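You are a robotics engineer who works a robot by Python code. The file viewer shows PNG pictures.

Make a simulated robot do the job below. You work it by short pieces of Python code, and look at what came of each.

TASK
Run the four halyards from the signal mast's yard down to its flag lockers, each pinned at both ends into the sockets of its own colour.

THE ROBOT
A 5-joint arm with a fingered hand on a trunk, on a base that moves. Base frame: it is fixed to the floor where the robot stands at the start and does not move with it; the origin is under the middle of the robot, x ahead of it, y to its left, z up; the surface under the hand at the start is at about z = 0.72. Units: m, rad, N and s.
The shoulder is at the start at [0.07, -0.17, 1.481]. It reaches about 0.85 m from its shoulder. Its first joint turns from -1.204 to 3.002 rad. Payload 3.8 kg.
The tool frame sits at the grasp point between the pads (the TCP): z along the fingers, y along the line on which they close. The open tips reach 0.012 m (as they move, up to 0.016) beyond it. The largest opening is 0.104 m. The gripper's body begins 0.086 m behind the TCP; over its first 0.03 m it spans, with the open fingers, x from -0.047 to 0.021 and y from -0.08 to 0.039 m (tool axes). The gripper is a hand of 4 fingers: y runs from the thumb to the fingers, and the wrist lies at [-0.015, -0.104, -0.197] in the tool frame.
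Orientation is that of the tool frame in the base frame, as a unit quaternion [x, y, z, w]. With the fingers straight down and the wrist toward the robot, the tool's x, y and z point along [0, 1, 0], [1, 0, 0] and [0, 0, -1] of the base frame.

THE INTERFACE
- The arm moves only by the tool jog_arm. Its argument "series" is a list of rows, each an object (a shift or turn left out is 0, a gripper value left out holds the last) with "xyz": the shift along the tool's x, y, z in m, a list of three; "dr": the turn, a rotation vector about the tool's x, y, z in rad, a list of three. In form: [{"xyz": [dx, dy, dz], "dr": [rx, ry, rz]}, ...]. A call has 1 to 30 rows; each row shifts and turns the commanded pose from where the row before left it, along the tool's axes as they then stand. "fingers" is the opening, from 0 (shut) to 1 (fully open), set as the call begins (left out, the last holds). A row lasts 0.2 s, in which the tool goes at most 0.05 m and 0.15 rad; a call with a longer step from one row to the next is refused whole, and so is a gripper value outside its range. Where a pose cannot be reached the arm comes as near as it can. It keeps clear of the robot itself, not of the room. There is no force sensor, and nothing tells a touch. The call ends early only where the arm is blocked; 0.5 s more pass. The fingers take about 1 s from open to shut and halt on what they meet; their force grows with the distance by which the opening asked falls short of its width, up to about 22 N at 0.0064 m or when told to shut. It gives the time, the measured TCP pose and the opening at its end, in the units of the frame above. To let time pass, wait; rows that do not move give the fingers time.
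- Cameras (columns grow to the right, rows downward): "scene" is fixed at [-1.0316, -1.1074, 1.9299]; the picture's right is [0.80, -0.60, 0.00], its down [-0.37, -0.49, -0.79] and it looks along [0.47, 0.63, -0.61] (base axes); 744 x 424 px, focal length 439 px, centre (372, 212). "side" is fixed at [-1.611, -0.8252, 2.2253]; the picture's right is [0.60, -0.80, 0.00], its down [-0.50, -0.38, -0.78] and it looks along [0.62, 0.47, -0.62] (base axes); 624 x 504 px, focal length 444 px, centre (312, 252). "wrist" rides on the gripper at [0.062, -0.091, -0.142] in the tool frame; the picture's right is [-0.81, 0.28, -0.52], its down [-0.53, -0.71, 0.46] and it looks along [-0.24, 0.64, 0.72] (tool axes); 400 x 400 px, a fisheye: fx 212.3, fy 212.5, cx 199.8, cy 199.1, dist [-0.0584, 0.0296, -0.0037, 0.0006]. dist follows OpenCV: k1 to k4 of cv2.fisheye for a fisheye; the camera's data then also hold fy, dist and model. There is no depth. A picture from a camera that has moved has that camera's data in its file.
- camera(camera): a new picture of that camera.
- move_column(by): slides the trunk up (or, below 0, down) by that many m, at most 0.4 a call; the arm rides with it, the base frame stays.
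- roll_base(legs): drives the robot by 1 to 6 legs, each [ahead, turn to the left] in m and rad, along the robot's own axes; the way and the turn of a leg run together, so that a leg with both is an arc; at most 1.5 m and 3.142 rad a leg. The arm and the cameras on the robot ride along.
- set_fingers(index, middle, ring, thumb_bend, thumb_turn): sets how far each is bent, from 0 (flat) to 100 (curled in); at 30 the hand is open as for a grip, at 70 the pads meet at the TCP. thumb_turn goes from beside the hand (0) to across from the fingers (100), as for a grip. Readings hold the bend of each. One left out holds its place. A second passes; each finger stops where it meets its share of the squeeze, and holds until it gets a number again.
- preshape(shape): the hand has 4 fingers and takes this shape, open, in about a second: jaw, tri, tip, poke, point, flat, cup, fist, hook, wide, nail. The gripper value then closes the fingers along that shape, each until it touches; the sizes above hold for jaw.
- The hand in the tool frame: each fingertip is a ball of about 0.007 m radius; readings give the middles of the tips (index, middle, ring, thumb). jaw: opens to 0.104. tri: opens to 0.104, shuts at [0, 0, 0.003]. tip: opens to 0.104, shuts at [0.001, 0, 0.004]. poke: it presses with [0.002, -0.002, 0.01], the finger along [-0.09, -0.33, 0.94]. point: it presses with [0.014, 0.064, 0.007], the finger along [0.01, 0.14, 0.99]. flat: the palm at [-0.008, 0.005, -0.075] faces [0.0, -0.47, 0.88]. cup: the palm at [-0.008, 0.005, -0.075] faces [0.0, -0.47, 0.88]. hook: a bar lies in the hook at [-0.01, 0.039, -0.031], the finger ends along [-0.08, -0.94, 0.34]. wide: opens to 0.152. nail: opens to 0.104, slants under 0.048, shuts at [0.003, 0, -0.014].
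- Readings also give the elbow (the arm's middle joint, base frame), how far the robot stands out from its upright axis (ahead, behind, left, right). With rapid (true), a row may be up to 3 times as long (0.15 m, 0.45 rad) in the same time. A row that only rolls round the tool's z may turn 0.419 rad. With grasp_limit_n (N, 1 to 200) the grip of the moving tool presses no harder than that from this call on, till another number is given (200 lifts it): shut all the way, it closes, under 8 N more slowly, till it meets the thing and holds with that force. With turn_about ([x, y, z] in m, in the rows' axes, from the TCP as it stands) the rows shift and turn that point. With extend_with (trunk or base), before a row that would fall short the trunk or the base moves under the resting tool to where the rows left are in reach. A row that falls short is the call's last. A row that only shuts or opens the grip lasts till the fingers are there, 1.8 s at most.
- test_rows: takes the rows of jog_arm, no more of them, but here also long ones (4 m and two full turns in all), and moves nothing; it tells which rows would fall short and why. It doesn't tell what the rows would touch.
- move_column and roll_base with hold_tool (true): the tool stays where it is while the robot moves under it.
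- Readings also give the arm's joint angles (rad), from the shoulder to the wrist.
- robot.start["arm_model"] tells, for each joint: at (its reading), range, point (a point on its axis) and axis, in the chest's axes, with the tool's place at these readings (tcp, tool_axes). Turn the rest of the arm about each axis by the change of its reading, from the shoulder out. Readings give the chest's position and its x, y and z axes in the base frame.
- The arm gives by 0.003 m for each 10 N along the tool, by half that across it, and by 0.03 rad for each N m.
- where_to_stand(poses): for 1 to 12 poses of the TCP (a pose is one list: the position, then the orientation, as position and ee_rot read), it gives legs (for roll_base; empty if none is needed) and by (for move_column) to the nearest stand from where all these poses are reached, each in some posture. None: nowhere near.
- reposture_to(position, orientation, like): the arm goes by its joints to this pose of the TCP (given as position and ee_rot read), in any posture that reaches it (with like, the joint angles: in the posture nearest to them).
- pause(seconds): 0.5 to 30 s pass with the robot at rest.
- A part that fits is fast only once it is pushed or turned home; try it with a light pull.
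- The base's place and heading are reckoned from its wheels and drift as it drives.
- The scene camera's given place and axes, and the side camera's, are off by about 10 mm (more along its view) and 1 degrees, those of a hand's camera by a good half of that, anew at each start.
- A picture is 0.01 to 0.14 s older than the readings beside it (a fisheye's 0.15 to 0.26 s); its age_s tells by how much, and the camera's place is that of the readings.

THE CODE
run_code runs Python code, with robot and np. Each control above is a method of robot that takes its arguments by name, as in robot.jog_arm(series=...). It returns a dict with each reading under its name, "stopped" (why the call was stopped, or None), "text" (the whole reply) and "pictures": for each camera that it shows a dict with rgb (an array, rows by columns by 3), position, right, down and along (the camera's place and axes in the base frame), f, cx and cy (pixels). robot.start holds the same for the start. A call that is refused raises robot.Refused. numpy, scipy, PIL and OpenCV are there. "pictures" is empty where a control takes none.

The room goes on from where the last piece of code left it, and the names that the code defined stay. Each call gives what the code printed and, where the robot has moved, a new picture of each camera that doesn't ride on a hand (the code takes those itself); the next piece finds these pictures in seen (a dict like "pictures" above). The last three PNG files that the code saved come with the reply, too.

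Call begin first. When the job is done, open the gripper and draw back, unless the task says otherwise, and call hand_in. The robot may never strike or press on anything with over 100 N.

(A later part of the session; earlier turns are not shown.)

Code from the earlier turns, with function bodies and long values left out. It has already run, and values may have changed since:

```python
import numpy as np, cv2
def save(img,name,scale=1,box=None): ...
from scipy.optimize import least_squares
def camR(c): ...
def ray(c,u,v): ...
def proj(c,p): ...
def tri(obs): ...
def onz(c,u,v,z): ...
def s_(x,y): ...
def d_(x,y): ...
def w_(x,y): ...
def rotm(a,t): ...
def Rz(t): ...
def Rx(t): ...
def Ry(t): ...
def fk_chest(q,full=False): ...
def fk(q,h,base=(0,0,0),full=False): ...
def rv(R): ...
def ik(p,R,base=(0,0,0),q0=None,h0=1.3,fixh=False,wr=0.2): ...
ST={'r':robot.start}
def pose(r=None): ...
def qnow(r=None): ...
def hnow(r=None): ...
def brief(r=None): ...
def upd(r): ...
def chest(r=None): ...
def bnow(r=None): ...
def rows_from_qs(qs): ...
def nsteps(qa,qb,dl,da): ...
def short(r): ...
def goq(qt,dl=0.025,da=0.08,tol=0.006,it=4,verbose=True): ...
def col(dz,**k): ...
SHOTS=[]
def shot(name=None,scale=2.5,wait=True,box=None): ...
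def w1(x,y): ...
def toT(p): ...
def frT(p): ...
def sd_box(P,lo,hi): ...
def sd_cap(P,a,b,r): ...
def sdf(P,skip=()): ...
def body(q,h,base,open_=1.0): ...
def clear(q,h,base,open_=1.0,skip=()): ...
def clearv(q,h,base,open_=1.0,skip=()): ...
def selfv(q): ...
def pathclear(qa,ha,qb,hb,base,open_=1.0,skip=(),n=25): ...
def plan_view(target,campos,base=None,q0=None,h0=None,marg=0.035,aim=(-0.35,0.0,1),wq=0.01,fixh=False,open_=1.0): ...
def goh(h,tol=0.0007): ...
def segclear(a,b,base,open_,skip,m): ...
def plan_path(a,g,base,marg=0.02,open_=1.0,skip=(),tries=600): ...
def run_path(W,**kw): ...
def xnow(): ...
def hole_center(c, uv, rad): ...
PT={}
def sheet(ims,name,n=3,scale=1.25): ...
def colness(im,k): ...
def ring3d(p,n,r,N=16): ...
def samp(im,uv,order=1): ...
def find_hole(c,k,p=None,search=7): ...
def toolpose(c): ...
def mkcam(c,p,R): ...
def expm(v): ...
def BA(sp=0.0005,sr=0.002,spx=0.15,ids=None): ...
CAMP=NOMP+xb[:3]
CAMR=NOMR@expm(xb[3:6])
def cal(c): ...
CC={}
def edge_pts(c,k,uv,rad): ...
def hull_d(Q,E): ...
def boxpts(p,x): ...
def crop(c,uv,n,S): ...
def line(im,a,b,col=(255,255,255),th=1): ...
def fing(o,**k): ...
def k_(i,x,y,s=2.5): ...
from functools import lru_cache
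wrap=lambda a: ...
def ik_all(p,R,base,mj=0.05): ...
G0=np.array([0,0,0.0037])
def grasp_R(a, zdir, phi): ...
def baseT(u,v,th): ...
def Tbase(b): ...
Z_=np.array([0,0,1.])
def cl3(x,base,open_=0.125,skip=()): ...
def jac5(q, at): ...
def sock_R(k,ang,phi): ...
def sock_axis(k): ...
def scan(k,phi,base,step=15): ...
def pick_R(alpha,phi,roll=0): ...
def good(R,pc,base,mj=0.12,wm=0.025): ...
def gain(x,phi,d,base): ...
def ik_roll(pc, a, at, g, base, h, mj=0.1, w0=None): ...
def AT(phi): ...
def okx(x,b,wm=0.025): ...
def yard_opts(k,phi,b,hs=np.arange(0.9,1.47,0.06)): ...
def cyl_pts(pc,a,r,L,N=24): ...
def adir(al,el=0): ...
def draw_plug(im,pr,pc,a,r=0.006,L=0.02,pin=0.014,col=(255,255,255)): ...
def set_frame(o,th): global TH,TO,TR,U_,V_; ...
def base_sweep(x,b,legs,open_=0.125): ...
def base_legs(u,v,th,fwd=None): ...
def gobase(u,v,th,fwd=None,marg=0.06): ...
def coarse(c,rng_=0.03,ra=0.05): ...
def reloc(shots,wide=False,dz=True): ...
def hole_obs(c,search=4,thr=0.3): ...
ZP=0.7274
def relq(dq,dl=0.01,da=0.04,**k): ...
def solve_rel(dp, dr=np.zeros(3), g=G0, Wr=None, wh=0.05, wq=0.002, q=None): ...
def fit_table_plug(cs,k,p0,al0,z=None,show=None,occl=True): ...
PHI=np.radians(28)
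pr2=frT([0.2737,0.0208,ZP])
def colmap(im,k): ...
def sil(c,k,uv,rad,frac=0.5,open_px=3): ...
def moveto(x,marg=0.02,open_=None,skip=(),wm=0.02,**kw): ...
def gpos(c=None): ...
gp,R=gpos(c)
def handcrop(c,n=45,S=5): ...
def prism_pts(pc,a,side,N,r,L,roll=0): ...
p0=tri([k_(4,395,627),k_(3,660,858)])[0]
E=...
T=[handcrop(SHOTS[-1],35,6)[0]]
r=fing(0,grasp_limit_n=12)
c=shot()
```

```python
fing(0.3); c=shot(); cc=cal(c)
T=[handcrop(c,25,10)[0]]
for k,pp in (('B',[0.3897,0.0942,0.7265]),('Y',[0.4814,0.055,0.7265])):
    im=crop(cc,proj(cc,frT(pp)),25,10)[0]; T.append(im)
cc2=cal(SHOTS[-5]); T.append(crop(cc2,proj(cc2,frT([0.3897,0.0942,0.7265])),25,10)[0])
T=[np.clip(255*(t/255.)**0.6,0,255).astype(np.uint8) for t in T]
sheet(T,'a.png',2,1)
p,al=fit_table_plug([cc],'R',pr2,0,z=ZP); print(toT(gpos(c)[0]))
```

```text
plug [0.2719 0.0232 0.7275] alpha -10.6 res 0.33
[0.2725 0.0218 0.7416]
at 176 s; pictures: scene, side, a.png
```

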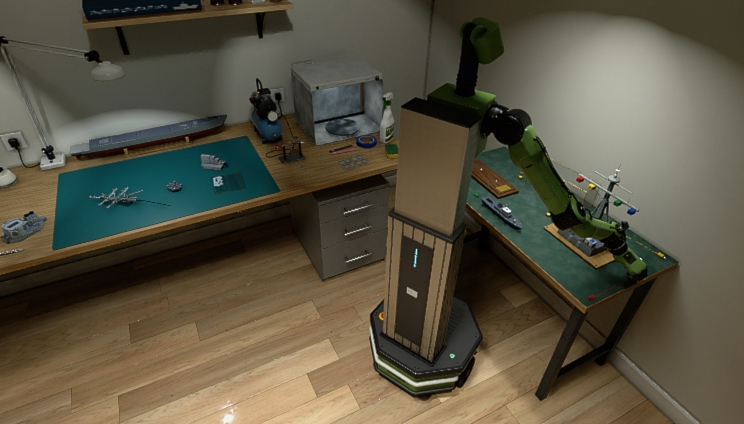

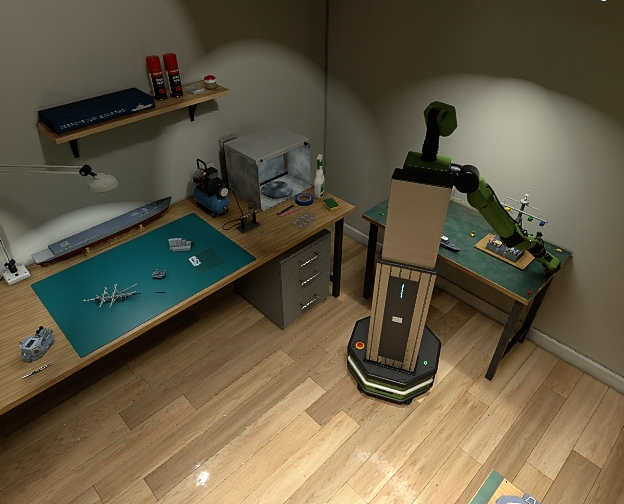

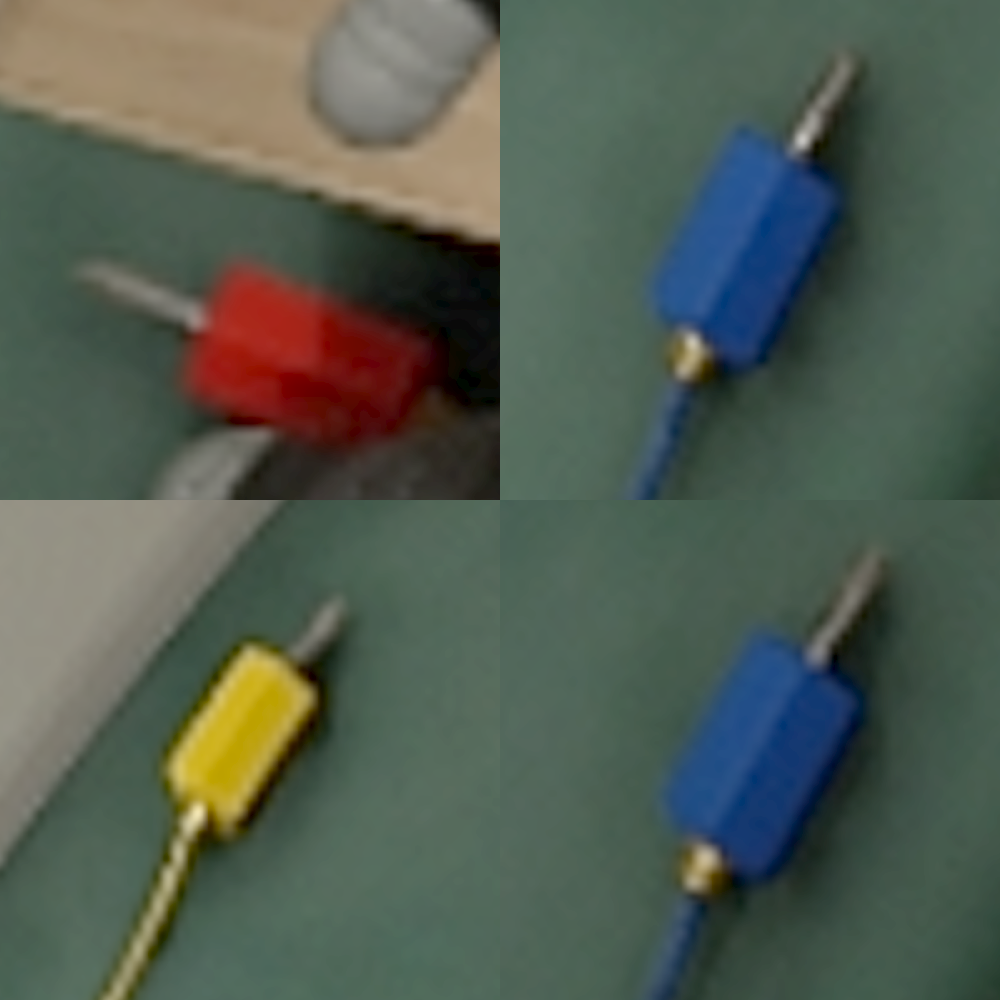

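```python
def fine(dp,dr=np.zeros(3),g=G0,Wr=None,wh=0.05,colfirst=None,verbose=True):
    d,ep,er=solve_rel(np.array(dp,float),np.array(dr,float),g,Wr,wh)
    if verbose: print('  fine dq',d,'left',ep*1000,np.degrees(er).round(1))
    if d[5]>0.0003: col(d[5])
    if np.abs(d[:5]).max()>2e-4: relq(d[:5])
    if d[5]<-0.0003: col(d[5])
    return d
def align_pick(p,al,phi,c,above,back=0.001,**k):
    gp,R=gpos(c); Rt=pick_R(al,phi); tgt=p-back*adir(np.radians(al)); tgt[2]=above
    return fine(tgt-gp,rv(Rt@R.T),**k)
def shift_px(c0,c1,uv,n=7):
    g0=cv2.cvtColor(c0['rgb'],cv2.COLOR_RGB2GRAY);g1=cv2.cvtColor(c1['rgb'],cv2.COLOR_RGB2GRAY)
    p,st,er=cv2.calcOpticalFlowPyrLK(g0,g1,np.array(uv,np.float32).reshape(-1,1,2),None,winSize=(2*n+1,2*n+1),maxLevel=1); return (p[:,0]-np.array(uv)).round(2)
align_pick(p,-7,PHI,c,0.7416)
c=shot(); p,al=fit_table_plug([cal(c)],'R',pr2,0,z=ZP); print(toT(gpos(c)[0]))
col(0.732-gpos(c)[0][2]); c0=shot(); p,al=fit_table_plug([cal(c0)],'R',pr2,0,z=ZP)
for i in range(6):
    col(-0.001); c=shot()
    print(toT(gpos(c)[0]),toT(gpos()[0])[2].round(4),hnow(),shift_px(c0,c,[[219,211],[201,266]],5).ravel(),shift_px(c0,c,[[86,327],[274,383]],6).ravel(),c['tips'][[0,3]].ravel())
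save(handcrop(c)[0],'a.png')
```

```text
fine dq [ 0.0386 -0.0131  0.0066 -0.1145  0.0558 -0.0035] left [-0.0038 -0.0058  0.0087] [0.1 0.  0. ]
plug [0.2722 0.0238 0.7275] alpha -7.7 res 0.33
[0.271  0.0228 0.7414]
plug [0.2728 0.0232 0.7275] alpha -7.7 res 0.36
[0.272  0.0221 0.7309] 0.7303 1.2884 [ 0.27  0.01 -0.01  0.04] [ -0.27  -0.22   1.85 -10.25] [-0.0003  0.023   0.0041 -0.0012 -0.0245  0.0029]
[0.2715 0.023  0.73  ] 0.729 1.2884 [ 0.04  0.02 -0.01  0.01] [-1.87 -0.67 -0.4   0.14] [-0.0003  0.023   0.0041 -0.0012 -0.0245  0.0029]
[0.2714 0.0227 0.7298] 0.7288 1.2884 [ 0.02  0.05 -0.16 -0.05] [-2.27 -0.43 -1.09  3.08] [ 0.0002  0.0223  0.0038 -0.0012 -0.0245  0.0029]
[0.2722 0.0218 0.731 ] 0.729 1.2862 [ 0.51 -0.02 -0.18  0.18] [-1.49 -0.6  -1.16  7.71] [ 0.0008  0.0226  0.0042 -0.0012 -0.0245  0.0029]
[0.2722 0.023  0.7294] 0.7288 1.2857 [ 0.44  0.16 -0.   -0.58] [-0.94 -1.45  0.36  1.51] [-0.0001  0.0215  0.0041 -0.0005 -0.0235  0.0021]
[0.2719 0.0229 0.7294] 0.7288 1.2858 [ 0.83 -0.23 -0.4  -0.46] [-1.33 -1.66  1.69 -6.32] [-0.0001  0.0215  0.0041  0.     -0.0228  0.003 ]
at 186 s; pictures: scene, side, a.png
```

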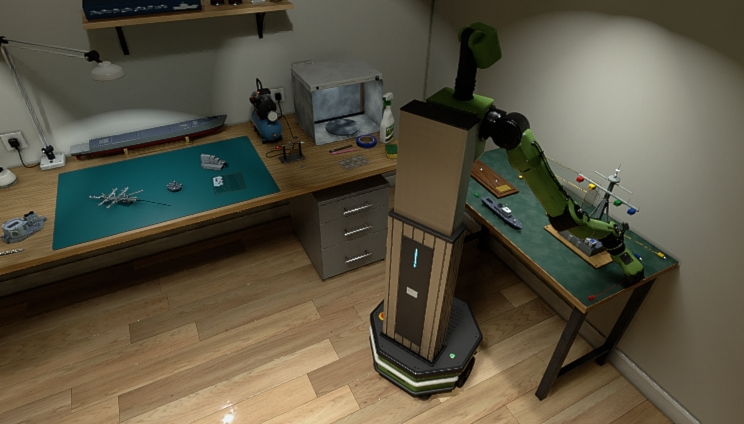

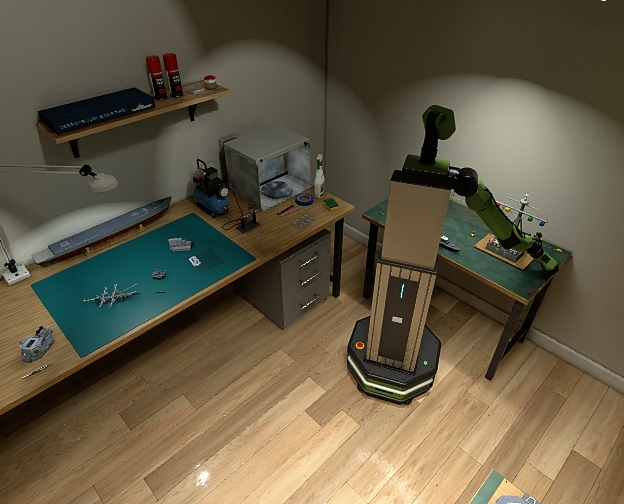

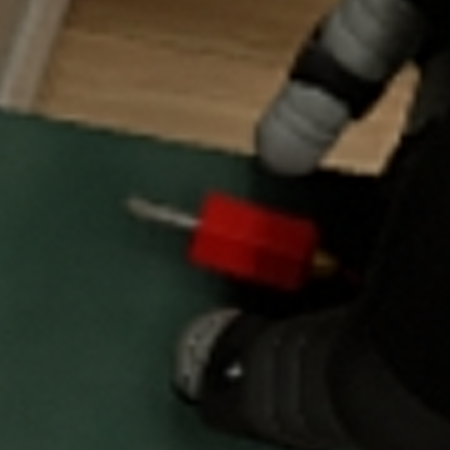

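```python
T=[]
def snap(tag='',n=35,S=6):
    c=shot(); T.append(np.clip(255*(handcrop(c,n,S)[0]/255.)**0.75,0,255).astype(np.uint8)); print(tag,'w',ST['r']['width'],'tips',c['tips'][[0,3]].ravel(),'g',toT(gpos(c)[0]),'h',hnow()); return c
fing(0.17,grasp_limit_n=10); snap('0.17')
fing(0,grasp_limit_n=10); upd(robot.pause(seconds=0.5)); snap('shut')
col(0.006); snap('up')
col(0.008); snap('up2')
sheet(T,'a.png',2,1)
```

```text
0.17 w 0.0156 tips [ 0.0007  0.0089  0.0031  0.0016 -0.0129  0.0016] g [0.2716 0.023  0.7268] h 1.2858
shut w 0.0179 tips [ 0.0006  0.0095  0.0023  0.0016 -0.0129  0.0016] g [0.2719 0.024  0.7281] h 1.2858
up w 0.0141 tips [ 0.0022  0.0071  0.0023  0.0011 -0.0117  0.0009] g [0.2722 0.0212 0.7304] h 1.2897
up2 w 0.0 tips [ 0.0023  0.0029  0.0031 -0.0003 -0.0077  0.0042] g [0.2723 0.022  0.7394] h 1.2948
at 192 s; pictures: scene, side, a.png
```

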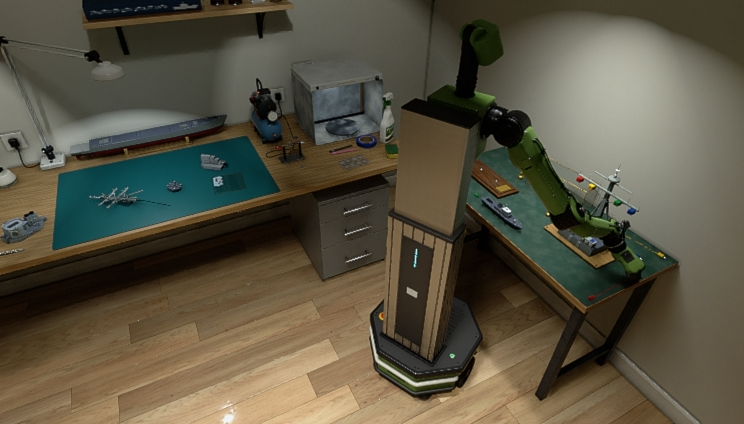

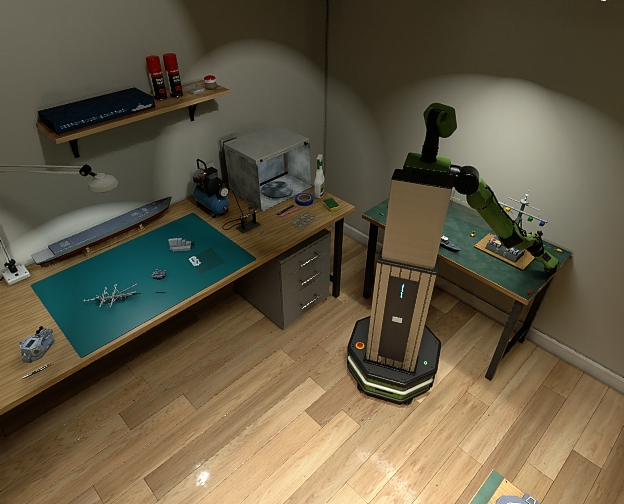

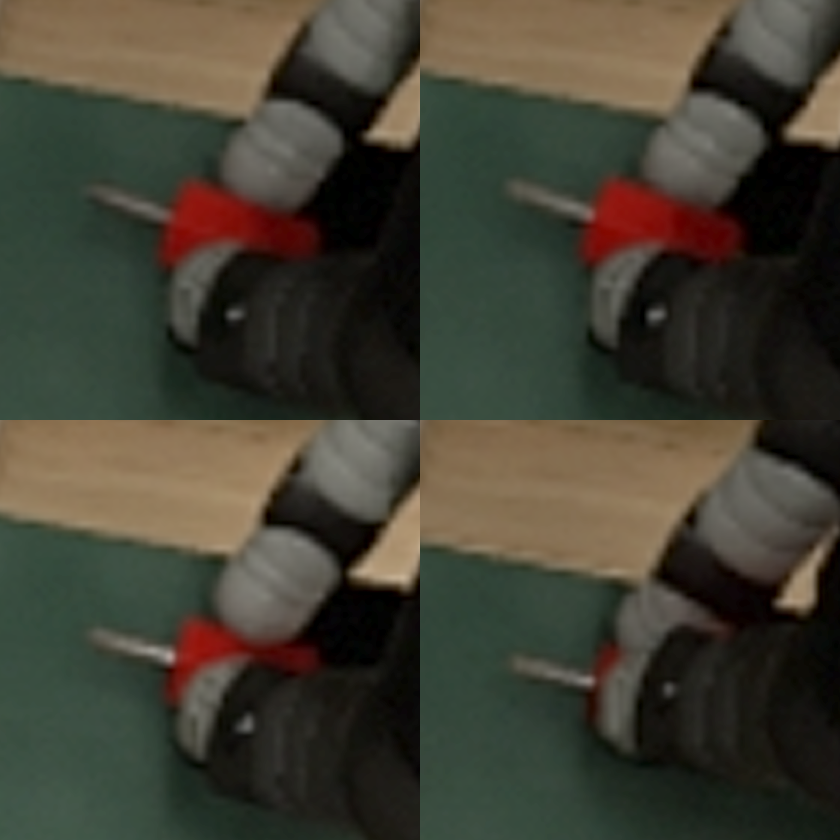

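```python
fing(0.3); col(0.008)
r=upd(robot.preshape(shape='nail')); print(r['width'])
T=[]
for o in (0.23,0.11):
    fing(o); c=shot(); cc=cal(c); p,R=toolpose(c); print(c['tips'],ST['r']['width'],ST['r']['bend'])
    im,pr=crop(cc,np.array([235,235]),60,6); im=np.clip(255*(im/255.)**0.6,0,255).astype(np.uint8)
    for s in c['tips'][[0,1,3]]:
        q=p+R@s; cv2.circle(im,tuple(pr(q).astype(int)),int(6*212*0.007/np.linalg.norm(q-cc['position'])),(255,255,0),1)
    T.append(im)
sheet(T,'a.png',2,1)
```

```text
0.0931
[[ 0.0029  0.0187 -0.0137]
 [-0.009  -0.004  -0.0471]
 [-0.0245 -0.0072 -0.0548]
 [ 0.0022 -0.0203 -0.0154]] 0.0246 [72.0, 93.0, 95.0, 50.0, 100.0]
[[ 0.0042  0.0131 -0.013 ]
 [-0.0091 -0.0045 -0.0474]
 [-0.0253 -0.0065 -0.0552]
 [ 0.0028 -0.0143 -0.0151]] 0.0113 [73.0, 93.0, 95.0, 50.0, 100.0]
at 200 s; pictures: scene, side, a.png
```

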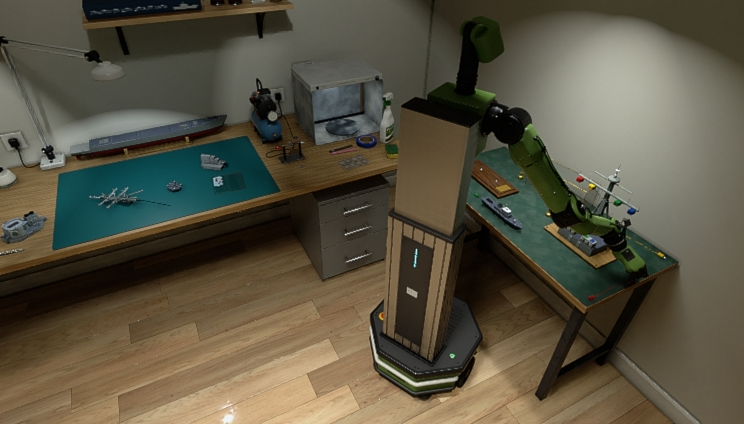

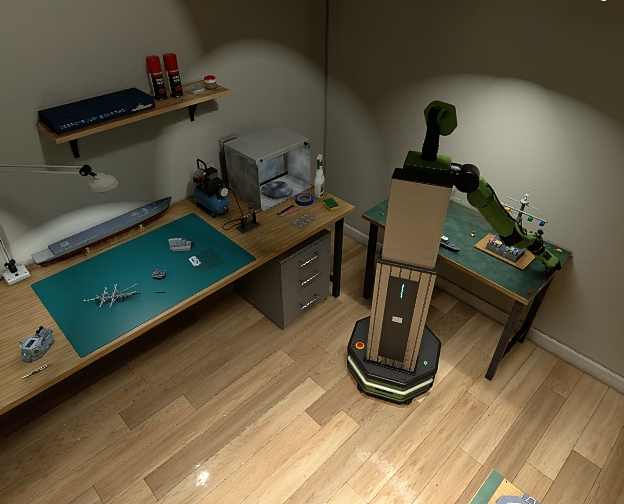

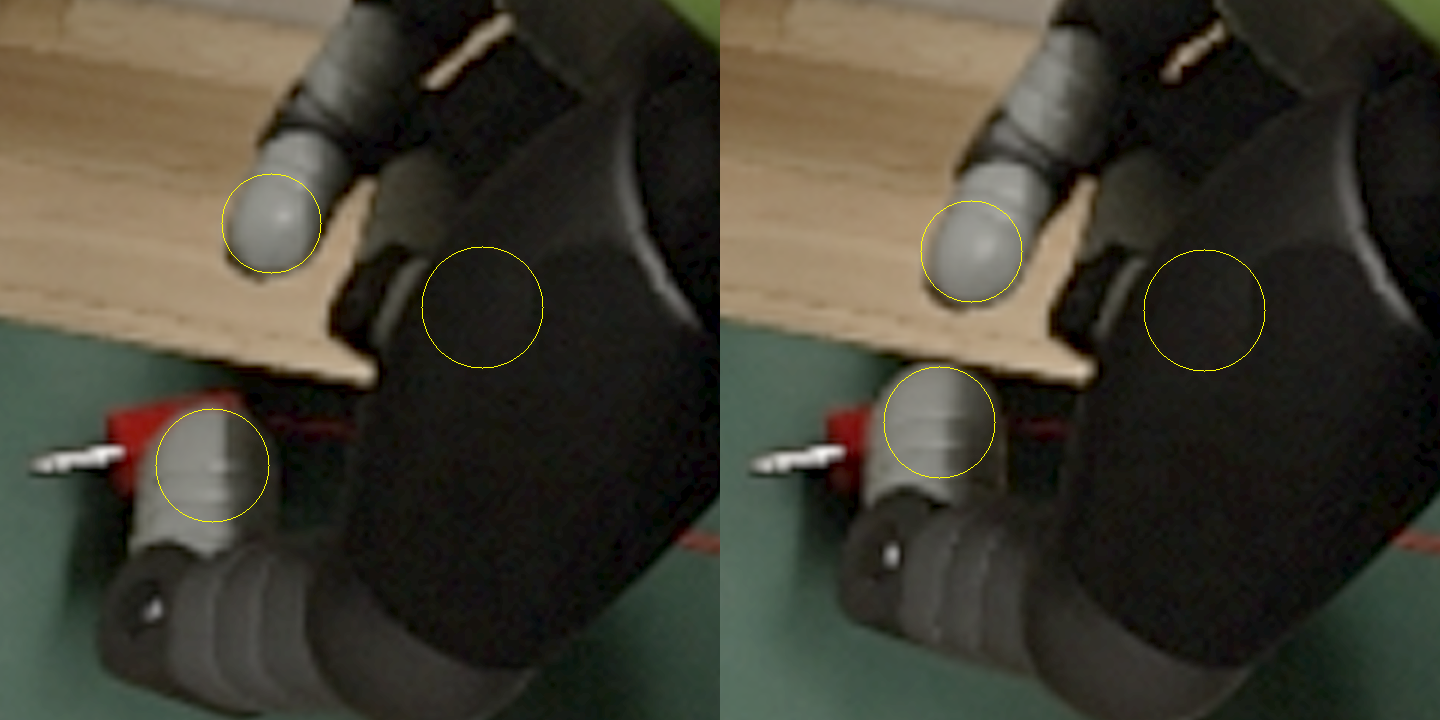

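```python
HC=mkcam(SHOTS[-1],CAMP,CAMR)
def onx(u,v,x):
    o,d=ray(HC,u,v); return o+d*(x-o[0])/d[0]
def cr2(x,y): return 235+(x-360)/6,235+(y-360)/6
for n,(x,y,xx) in dict(thIP=(185,560,0.003),thMCP=(390,590,0.003),idxDIP=(300,160,0.005),idxPIP=(385,20,0.008),midDIP=(375,300,-0.009),midtipside=(420,200,-0.009)).items(): print(n,onx(*cr2(x,y),xx))
c=SHOTS[-1];cc=cal(c)
pt=onz(cc,*cr2(755-720,463),ZP); pb=onz(cc,*cr2(842-720,452),ZP); d=toT(pt)-toT(pb); print(toT(pt),toT(pb),np.degrees(np.arctan2(d[1],d[0])))
```

```text
thIP [ 0.003  -0.0341 -0.0171]
thMCP [ 0.003  -0.0461 -0.0556]
idxDIP [ 0.005   0.0248 -0.021 ]
idxPIP [ 0.008   0.0365 -0.0401]
midDIP [-0.009   0.0074 -0.0251]
midtipside [-0.009   0.0215 -0.0309]
[0.2919 0.0276 0.7275] [0.2793 0.023  0.7275] 20.0864452717903
at 200 s; pictures: none, as the robot has not moved
```

```python
@lru_cache(None)
def hand_spheres(open_=0.125):
    y=0.007+0.052*open_; e=y-0.0135; S=[]
    def chain(pts,n=2):
        pts=np.array(pts)
        for i in range(len(pts)-1): S.extend(np.linspace(pts[i],pts[i+1],n,endpoint=False).tolist())
    S+= [[0.003,y,-0.0138,0.007],[0.0025,-y,-0.015,0.0075]]
    chain([(0.004,y+0.005,-0.017,0.007),(0.005,0.026+e*0.9,-0.021,0.008),(0.008,0.039+e*0.5,-0.040,0.009),(0.012,0.030,-0.068,0.012),(0.005,0.015,-0.085,0.015)],2)
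    chain([(0.003,-y-0.009,-0.016,0.008),(0.003,-0.034-e,-0.017,0.009),(0.003,-0.046-e*0.5,-0.052,0.012),(0.002,-0.037-e*0.1,-0.08,0.017),(0,-0.035,-0.10,0.022)],2)
    for x,dz in ((-0.009,0),(-0.026,-0.005)):
        S+=[[x,-0.004,-0.048+dz,0.008],[x,0.005,-0.029+dz,0.008],[x,0.024,-0.030+dz,0.009],[x,0.03,-0.05+dz,0.010],[x-0.003,0.028,-0.07,0.013]]
    S+=[(0.0,0.012,-0.092,0.024),(-0.024,0.012,-0.092,0.024),(-0.013,-0.025,-0.11,0.036),(-0.015,-0.06,-0.14,0.045),(-0.015,-0.104,-0.197,0.055),(*CAMP,0.022),(0.035,-0.09,-0.15,0.022)]
    return np.array(S)
G0[:]=[0.003,0,-0.0142]
def good(R,pc,base,mj=0.12,wm=0.025,fm=-0.004,bm=0.002):
    o=[]
    for x in ik_all(pc-R@G0,R,base,mj):
        if x[5]>1.47 or x[2]<0.3: continue
        c=cl3(x,base)
        if c[0]>fm and c[1]>bm and c[2]>wm and c[3]>0.04: o.append(x)
    return o
pr2=frT([0.270,0.0195,0.729])
for ph in (0,5,10,15,20):
    print(ph,[(x.round(2),np.round(cl3(x,bnow()),3)) for x in good(pick_R(20,np.radians(ph)),pr2,bnow(),wm=0,bm=-0.01)])
    for k in ('lR','lB'): print('  ',k,[(a,np.round(cl3(x,bnow()),3).tolist()) for a in (0,35) for x in good(sock_R(k,a,np.radians(ph)),PT[k]+0.0105*Z_,bnow(),wm=-0.02,bm=-0.02)])
print(xnow())
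```

```text
0 []
   lR [(0, [0.002, 0.015, -0.002, 0.159]), (35, [0.0, 0.015, -0.011, 0.296])]
   lB [(0, [-0.001, 0.014, -0.002, 0.196]), (35, [0.002, 0.015, -0.002, 0.3])]
5 []
   lR [(0, [0.002, 0.016, 0.009, 0.17]), (35, [0.002, 0.016, -0.0, 0.303])]
   lB [(0, [0.001, 0.015, 0.009, 0.204]), (35, [0.003, 0.016, 0.009, 0.305])]
10 []
   lR [(0, [0.002, 0.017, 0.02, 0.184]), (35, [0.003, 0.017, 0.011, 0.31])]
   lB [(0, [0.002, 0.016, 0.02, 0.213]), (35, [0.003, 0.017, 0.02, 0.31])]
15 []
   lR [(0, [0.002, 0.018, 0.032, 0.201]), (35, [0.003, 0.018, 0.016, 0.316])]
   lB [(0, [0.002, 0.017, 0.032, 0.225]), (35, [0.003, 0.018, 0.032, 0.316])]
20 []
   lR [(0, [0.003, 0.019, 0.044, 0.221]), (35, [0.003, 0.019, 0.02, 0.322])]
   lB [(0, [0.003, 0.018, 0.044, 0.238]), (35, [0.003, 0.019, 0.044, 0.32])]
[-0.096   0.787   1.009  -0.965   2.388   1.3047]
at 200 s; pictures: none, as the robot has not moved
```

```python
pr1=frT([0.0403,0.020,0.729])
def opts(p,al,phs,b,**k): return {ph:[(x.round(2).tolist(),np.round(cl3(x,b),3).tolist()) for x in good(pick_R(al,np.radians(ph)),p,b,**k)] for ph in phs}
for al in (0,10,20): print(al,{ph:[x.round(2) for x in ik_all(pr2-pick_R(al,np.radians(ph))@G0,pick_R(al,np.radians(ph)),bnow())] for ph in (10,15,20)})
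print('r1',opts(pr1,0,(-15,0,10),bnow(),bm=-0.01),opts(pr1,180,(0,10,15),bnow(),bm=-0.01))
for th in (0,15,27,40):
  for ub in (-0.27,-0.33):
    for vb in (0.3,0.4,0.48):
        b=baseT(ub,vb,th); print(th,ub,vb,opts(pr2,20,(15,),b,bm=-0.01,wm=0.015)[15],'|',opts(pr1,180,(15,),b,bm=-0.01)[15])
```

```text
0 {10: [array([ 0.31,  0.71,  0.4 , -0.79,  1.85,  1.31])], 15: [array([ 0.21,  0.71,  0.52, -0.77,  1.96,  1.32])], 20: [array([ 0.09,  0.73,  0.68, -0.78,  2.09,  1.31])]}
10 {10: [array([ 0.32,  0.7 ,  0.29, -0.59,  1.71,  1.33])], 15: [array([ 0.23,  0.7 ,  0.4 , -0.55,  1.82,  1.33])], 20: [array([ 0.1 ,  0.71,  0.56, -0.55,  1.95,  1.33])]}
20 {10: [], 15: [], 20: []}
r1 {-15: [], 0: [([-0.25, 0.57, 0.73, -0.8, 2.09, 1.43], [0.002, 0.016, 0.11, 0.177])], 10: [([-0.57, 0.68, 1.21, -0.91, 2.4, 1.37], [0.002, 0.014, 0.119, 0.207])]} {0: [], 10: [], 15: []}
0 -0.27 0.3 [] | []
0 -0.27 0.4 [] | []
0 -0.27 0.48 [([0.22, 0.53, 1.37, -1.15, 1.31, 1.19], [0.002, 0.012, 0.057, 0.17])] | []
0 -0.33 0.3 [] | [([-0.94, 2.37, 1.78, 0.84, 1.12, 1.02], [0.002, 0.012, 0.138, 0.262])]
0 -0.33 0.4 [] | []
0 -0.33 0.48 [([0.45, 0.52, 1.33, -1.31, 1.19, 1.11], [0.002, 0.012, 0.057, 0.186])] | []
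15 -0.27 0.3 [([0.05, 0.64, 2.03, -1.81, 1.63, 1.08], [0.002, 0.012, 0.048, 0.194])] | []
15 -0.27 0.4 [([-0.1, 0.66, 1.5, -1.16, 1.72, 1.24], [0.002, 0.012, 0.057, 0.203])] | []
15 -0.27 0.48 [([0.04, 0.64, 0.94, -0.71, 1.63, 1.32], [0.002, 0.012, 0.057, 0.197])] | []
15 -0.33 0.3 [] | []
15 -0.33 0.4 [([0.12, 0.63, 1.34, -1.17, 1.59, 1.21], [0.002, 0.012, 0.057, 0.195])] | []
15 -0.33 0.48 [([0.28, 0.62, 0.72, -0.69, 1.49, 1.29], [0.002, 0.012, 0.057, 0.198])] | []
27 -0.27 0.3 [([-0.29, 0.73, 1.73, -1.38, 2.02, 1.22], [0.002, 0.012, 0.057, 0.22])] | []
27 -0.27 0.4 [([-0.27, 0.72, 1.24, -0.9, 2.0, 1.31], [0.002, 0.012, 0.057, 0.218])] | []
27 -0.27 0.48 [([-0.0, 0.68, 0.55, -0.41, 1.83, 1.37], [0.002, 0.012, 0.057, 0.208])] | []
27 -0.33 0.3 [([-0.09, 0.69, 1.53, -1.33, 1.88, 1.22], [0.002, 0.012, 0.057, 0.21])] | []
27 -0.33 0.4 [([-0.01, 0.68, 0.96, -0.82, 1.84, 1.31], [0.002, 0.012, 0.057, 0.208])] | []
27 -0.33 0.48 [] | []
40 -0.27 0.3 [([-0.48, 0.74, 1.45, -1.1, 2.32, 1.3], [0.002, 0.012, 0.057, 0.224])] | []
40 -0.27 0.4 [([-0.4, 0.73, 0.97, -0.67, 2.27, 1.36], [0.002, 0.012, 0.057, 0.22])] | []
40 -0.27 0.48 [] | []
40 -0.33 0.3 [([-0.23, 0.7, 1.15, -0.98, 2.15, 1.32], [0.002, 0.012, 0.057, 0.213])] | []
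40 -0.33 0.4 [([-0.0, 0.69, 0.43, -0.44, 2.01, 1.37], [0.002, 0.012, 0.057, 0.21])] | []
40 -0.33 0.48 [] | []
at 200 s; pictures: none, as the robot has not moved
```

```python
fing(0.24)
xg=good(pick_R(0,0),pr1,bnow(),bm=-0.01)[0]; print(xg,cl3(xnow(),bnow(),0.24))
if moveto(xg+[0,0,0,0,0,0.02],marg=0.018):
    c=shot('a.png',2); p,al=fit_table_plug([cal(c)],'R',pr1,180,z=ZP,show='b.png'); print(toT(gpos(c)[0]))
```

```text
[-0.2451  0.5677  0.726  -0.7972  2.0933  1.4264] (np.float64(0.037742995541208864), np.float64(0.040819820046670736), np.float64(0.029057134769305035), np.float64(0.23460154160984786))
plug [0.0469 0.0192 0.7275] alpha 173.0 res 0.75
[0.0367 0.0185 0.7509]
at 212 s; pictures: scene, side, a.png, b.png
```

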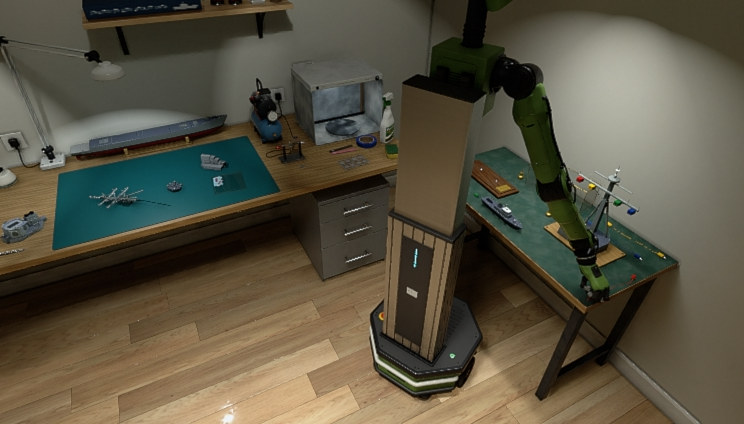

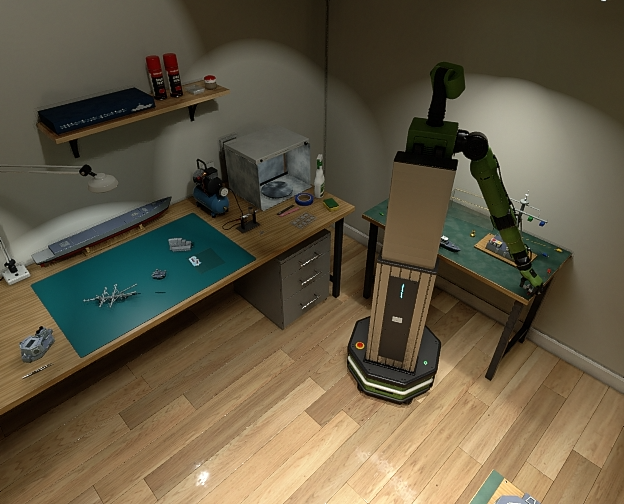

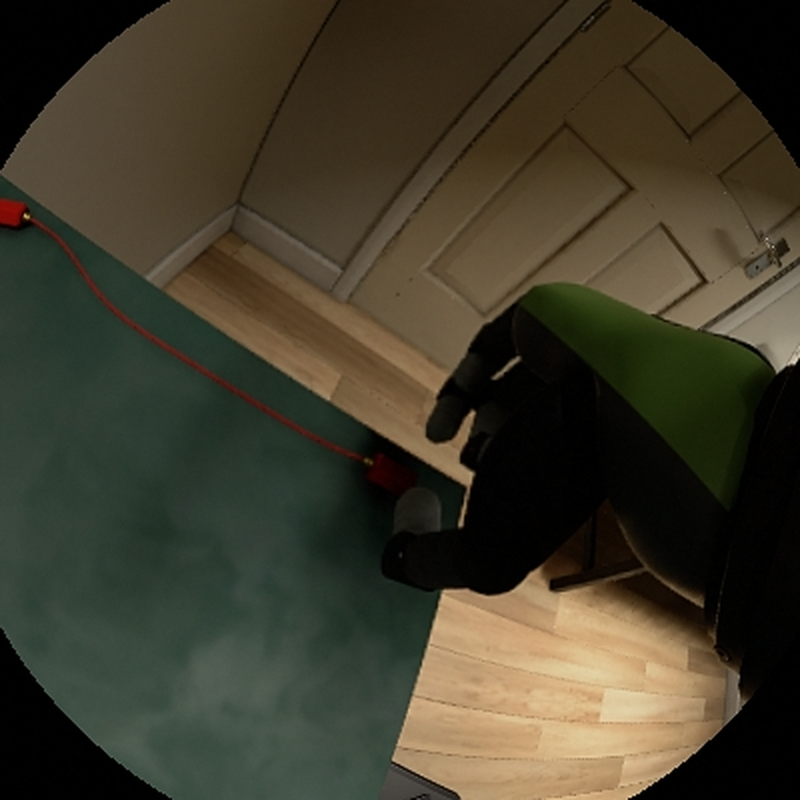

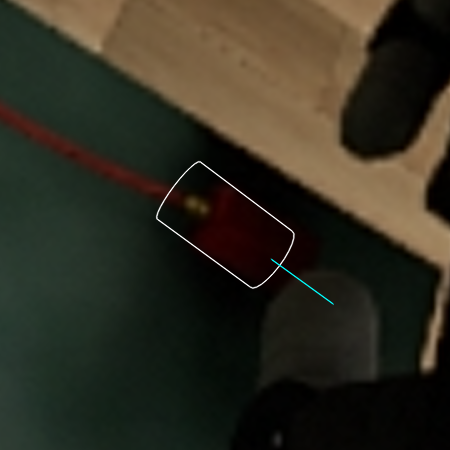

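```python
def ratio(im,k):
    im=im.astype(float); r,g,b=im[...,0],im[...,1],im[...,2]; s=r+g+b+12
    return {'R':(r-np.maximum(g,b))/s/0.62,'Y':(np.minimum(r,g*1.3)-b)/s/0.46,'G':(g-np.maximum(r,b))/s/0.42,'B':(b-np.maximum(r,g))/s/0.33}[k]
THR={'R':0.55,'Y':0.68,'G':0.6,'B':0.5}
def sil(c,k,uv,rad,frac=None,open_px=3):
    S=4;n=int(rad);u0,v0=int(uv[0])-n,int(uv[1])-n
    M=np.array([[S,0,-S*u0],[0,S,-S*v0]],float); cr=ratio(np.maximum(cv2.warpAffine(c['rgb'].astype(np.float32),M,(2*n*S,2*n*S),flags=cv2.INTER_LINEAR),0),k)
    m=(cr>(frac or THR[k])).astype(np.uint8); m=cv2.morphologyEx(m,cv2.MORPH_OPEN,cv2.getStructuringElement(cv2.MORPH_ELLIPSE,(open_px*S+1,open_px*S+1)))
    cs,_=cv2.findContours(m,cv2.RETR_EXTERNAL,cv2.CHAIN_APPROX_NONE)
    cs=[q for q in cs if cv2.contourArea(q)>25*S*S]
    if not cs: return None
    q=max(cs,key=lambda q:cv2.pointPolygonTest(q,(float(n*S),float(n*S)),True))
    return q[::3,0,:]/S+[u0,v0]
gam=lambda im,g=0.6: np.clip(255*(im/255.)**g,0,255).astype(np.uint8)
def fit_table_plug(cs,k,p0,al0,z=None,show=None):
    E=[(c,sil(c,k,proj(c,p0),0.03*212/np.linalg.norm(p0-c['position']))) for c in cs]
    def P(x): return np.array([x[0],x[1],x[3] if z is None else z])
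    c,e=E[-1]; p0=onz(c,*e.mean(0),ZP)
    s=least_squares(lambda x:np.concatenate([hull_d(proj(c,cyl_pts(P(x),adir(x[2]),0.0059,0.0195)),e) for c,e in E]),[p0[0],p0[1],np.radians(al0),ZP],loss='cauchy',f_scale=0.4,x_scale=[.002,.002,.1,.002])
    p=P(s.x); print('plug',toT(p),'alpha',round(np.degrees(s.x[2]),1),'res',round(np.median(np.abs(s.fun)),2))
    if show:
        TT=[]
        for c,e in E:
            uv=proj(c,p); im,pr=crop(c,uv,40,5); im=gam(im); draw_plug(im,pr,p,adir(s.x[2]))
            for q in (e-uv)*5+200: cv2.circle(im,tuple(q.astype(int)),0,(255,255,0))
            TT.append(im)
        if isinstance(show,list): show.extend(TT)
        else: sheet(TT,show,len(TT),1)
    return p,np.degrees(s.x[2])
ZP=0.7268
T=[]
p,al=fit_table_plug([cal(c)],'R',pr1,180,z=ZP,show=T)
align_pick(p,al-180,0,c,0.742,back=0)
c=shot(); p,al=fit_table_plug([cal(c)],'R',pr1,180,z=ZP,show=T); print(toT(gpos(c)[0]))
sheet(T,'a.png',2,1)
```

```text
plug [0.0419 0.0184 0.7269] alpha 175.0 res 0.65
  fine dq [ 0.0967 -0.0124 -0.1422  0.0203  0.0213 -0.0026] left [-0.0035  0.007   0.0064] [-0.1 -0.   0. ]
plug [0.0442 0.0194 0.7269] alpha 177.6 res 0.44
[0.0417 0.0189 0.7409]
Traceback (most recent call last):
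  File "code42", line 36, in <module>
    sheet(T,'a.png',2,1)
    ~~~~~^^^^^^^^^^^^^^^
  File "code13", line 16, in sheet
    save(np.vstack([np.hstack(ims[i:i+n]) for i in range(0,len(ims),n)]),name,scale)
         ~~~~~~~~~^^^^^^^^^^^^^^^^^^^^^^^^^^^^^^^^^^^^^^^^^^^^^^^^^^^^^^
ValueError: need at least one array to concatenate
at 214 s; pictures: scene, side
```

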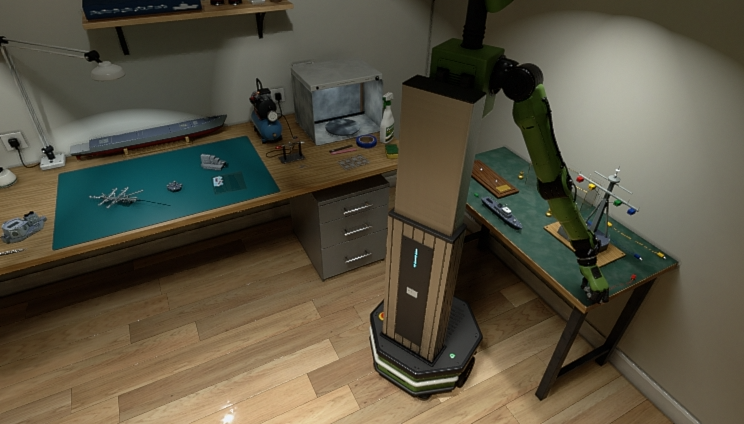

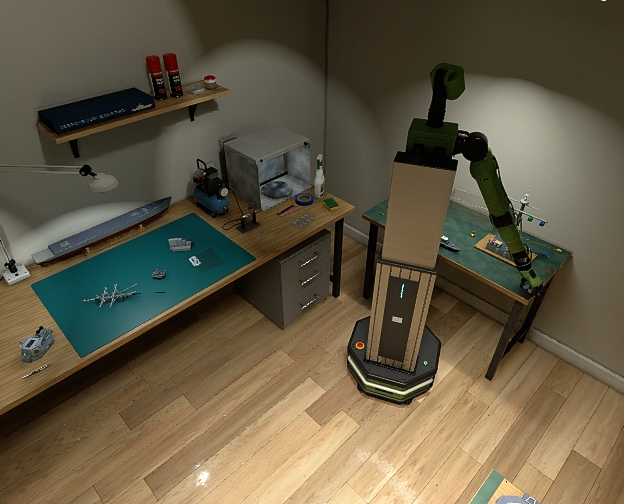

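```python
import inspect
_ftp=fit_table_plug
def fit_table_plug(cs,k,p0,al0,z=None,show=None):
    if isinstance(show,list):
        L=[None]; o=_ftp(cs,k,p0,al0,z,L); show.extend(L[1:]); return o
    return _ftp(cs,k,p0,al0,z,show)
T=[]
p,al=fit_table_plug([cal(c)],'R',pr1,180,z=ZP,show=T)
def snap(tag='',n=40,S=5):
    c=shot(); T.append(gam(handcrop(c,n,S)[0])); print(tag,'w',ST['r']['width'],'tips',c['tips'][[0,3]].ravel(),'g',toT(gpos(c)[0]),toT(gpos()[0])[2].round(4),'h',hnow()); return c
def handcrop(c,n=45,S=5):
    cc=cal(c);p,R=toolpose(c); return crop(cc,proj(cc,p+R@(G0+[0.005,0,0.002])),n,S)
col(-0.007); c=snap()
col(-0.002); c=snap()
col(-0.002); c=snap()
col(-0.002); c=snap()
p,al=fit_table_plug([cal(c)],'R',pr1,180,z=ZP,show=T)
sheet(T,'a.png',3,1)
```

```text
plug [0.0442 0.0194 0.7269] alpha 177.6 res 0.44
 w 0.0242 tips [ 0.002   0.0198 -0.0129  0.0026 -0.0207 -0.015 ] g [0.0433 0.02   0.7322] 0.7334 h 1.4416
 w 0.0242 tips [ 0.002   0.0198 -0.0129  0.0026 -0.0207 -0.015 ] g [0.0419 0.0194 0.7306] 0.7325 h 1.4383
 w 0.0242 tips [ 0.002   0.0198 -0.0129  0.0026 -0.0207 -0.015 ] g [0.043  0.0199 0.7291] 0.7302 h 1.437
 w 0.0246 tips [ 0.0025  0.0197 -0.0146  0.0026 -0.0207 -0.015 ] g [0.043  0.0197 0.7285] 0.728 h 1.4352
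plug [0.0426 0.0198 0.7269] alpha 183.5 res 0.52
at 219 s; pictures: scene, side, a.png
```

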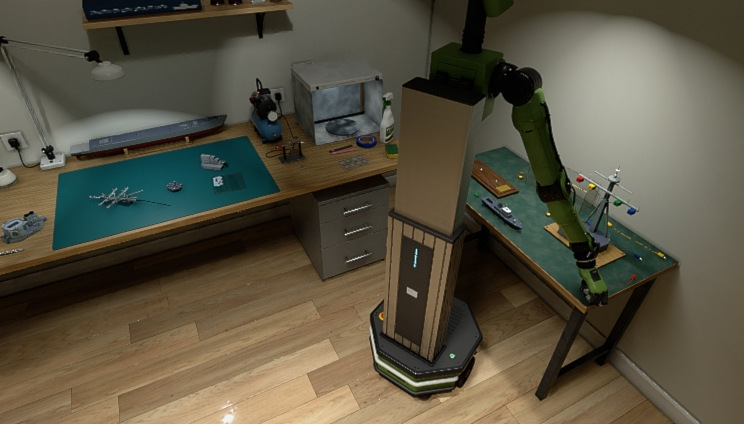

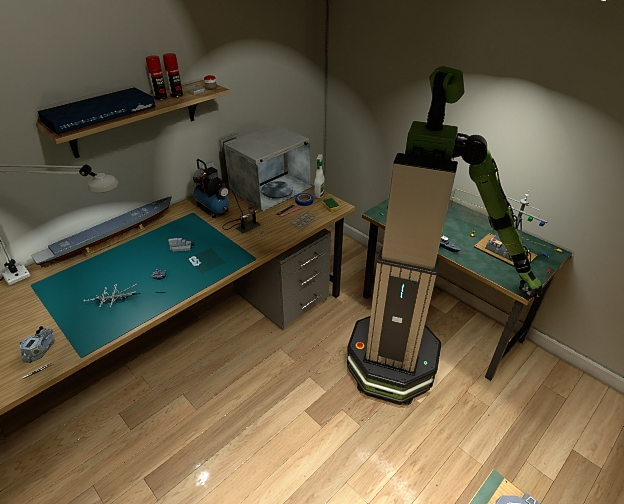

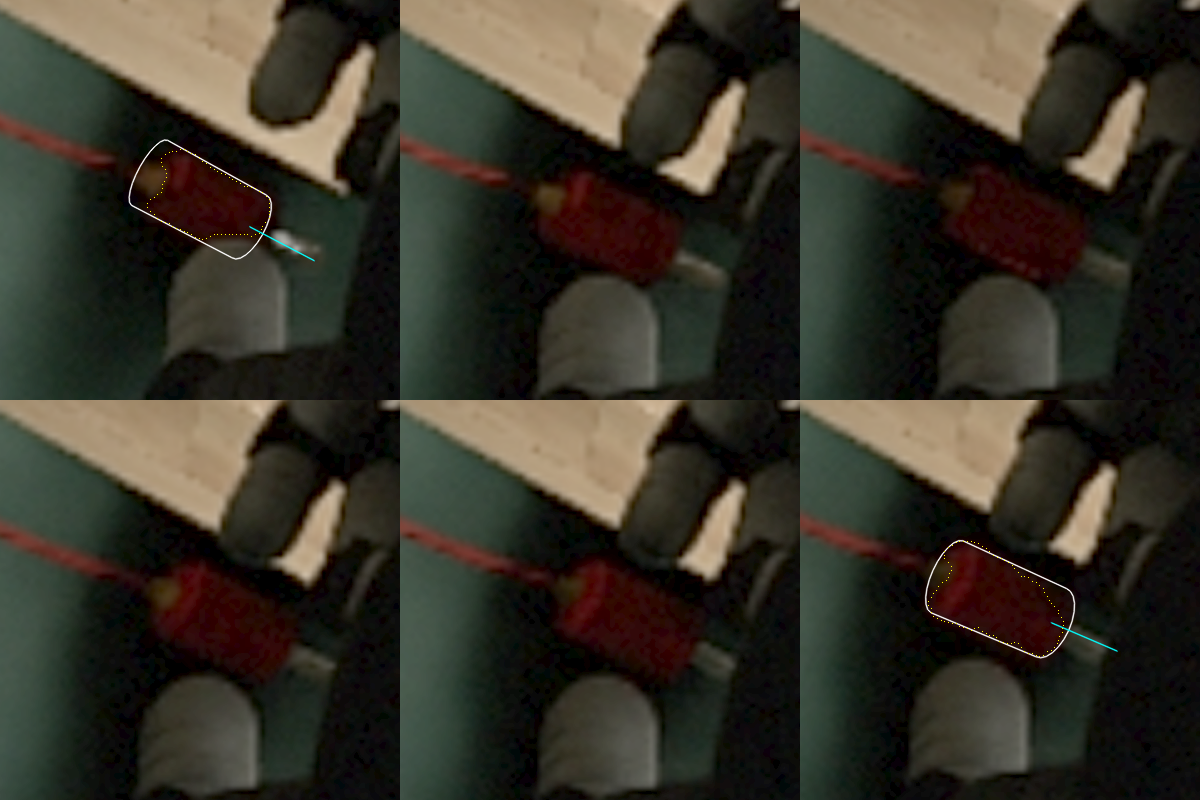

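```python
T=[]
col(-0.001)
fing(0,grasp_limit_n=5); upd(robot.pause(seconds=1.0)); c=snap('shut')
col(0.008); c=snap('up')
col(0.012); c=snap('up2')
sheet(T,'a.png',3,1)
```

```text
shut w 0.009 tips [ 0.0041  0.0108 -0.014   0.0035 -0.0133 -0.0152] g [0.0429 0.0197 0.7279] 0.7276 h 1.4335
up w 0.0067 tips [ 0.0029  0.0093 -0.013   0.0023 -0.0127 -0.0157] g [0.043  0.0196 0.7345] 0.7341 h 1.44
up2 w 0.0067 tips [ 0.0029  0.0093 -0.013   0.0023 -0.0127 -0.0157] g [0.0422 0.0199 0.746 ] 0.7458 h 1.4538
at 225 s; pictures: scene, side, a.png
```

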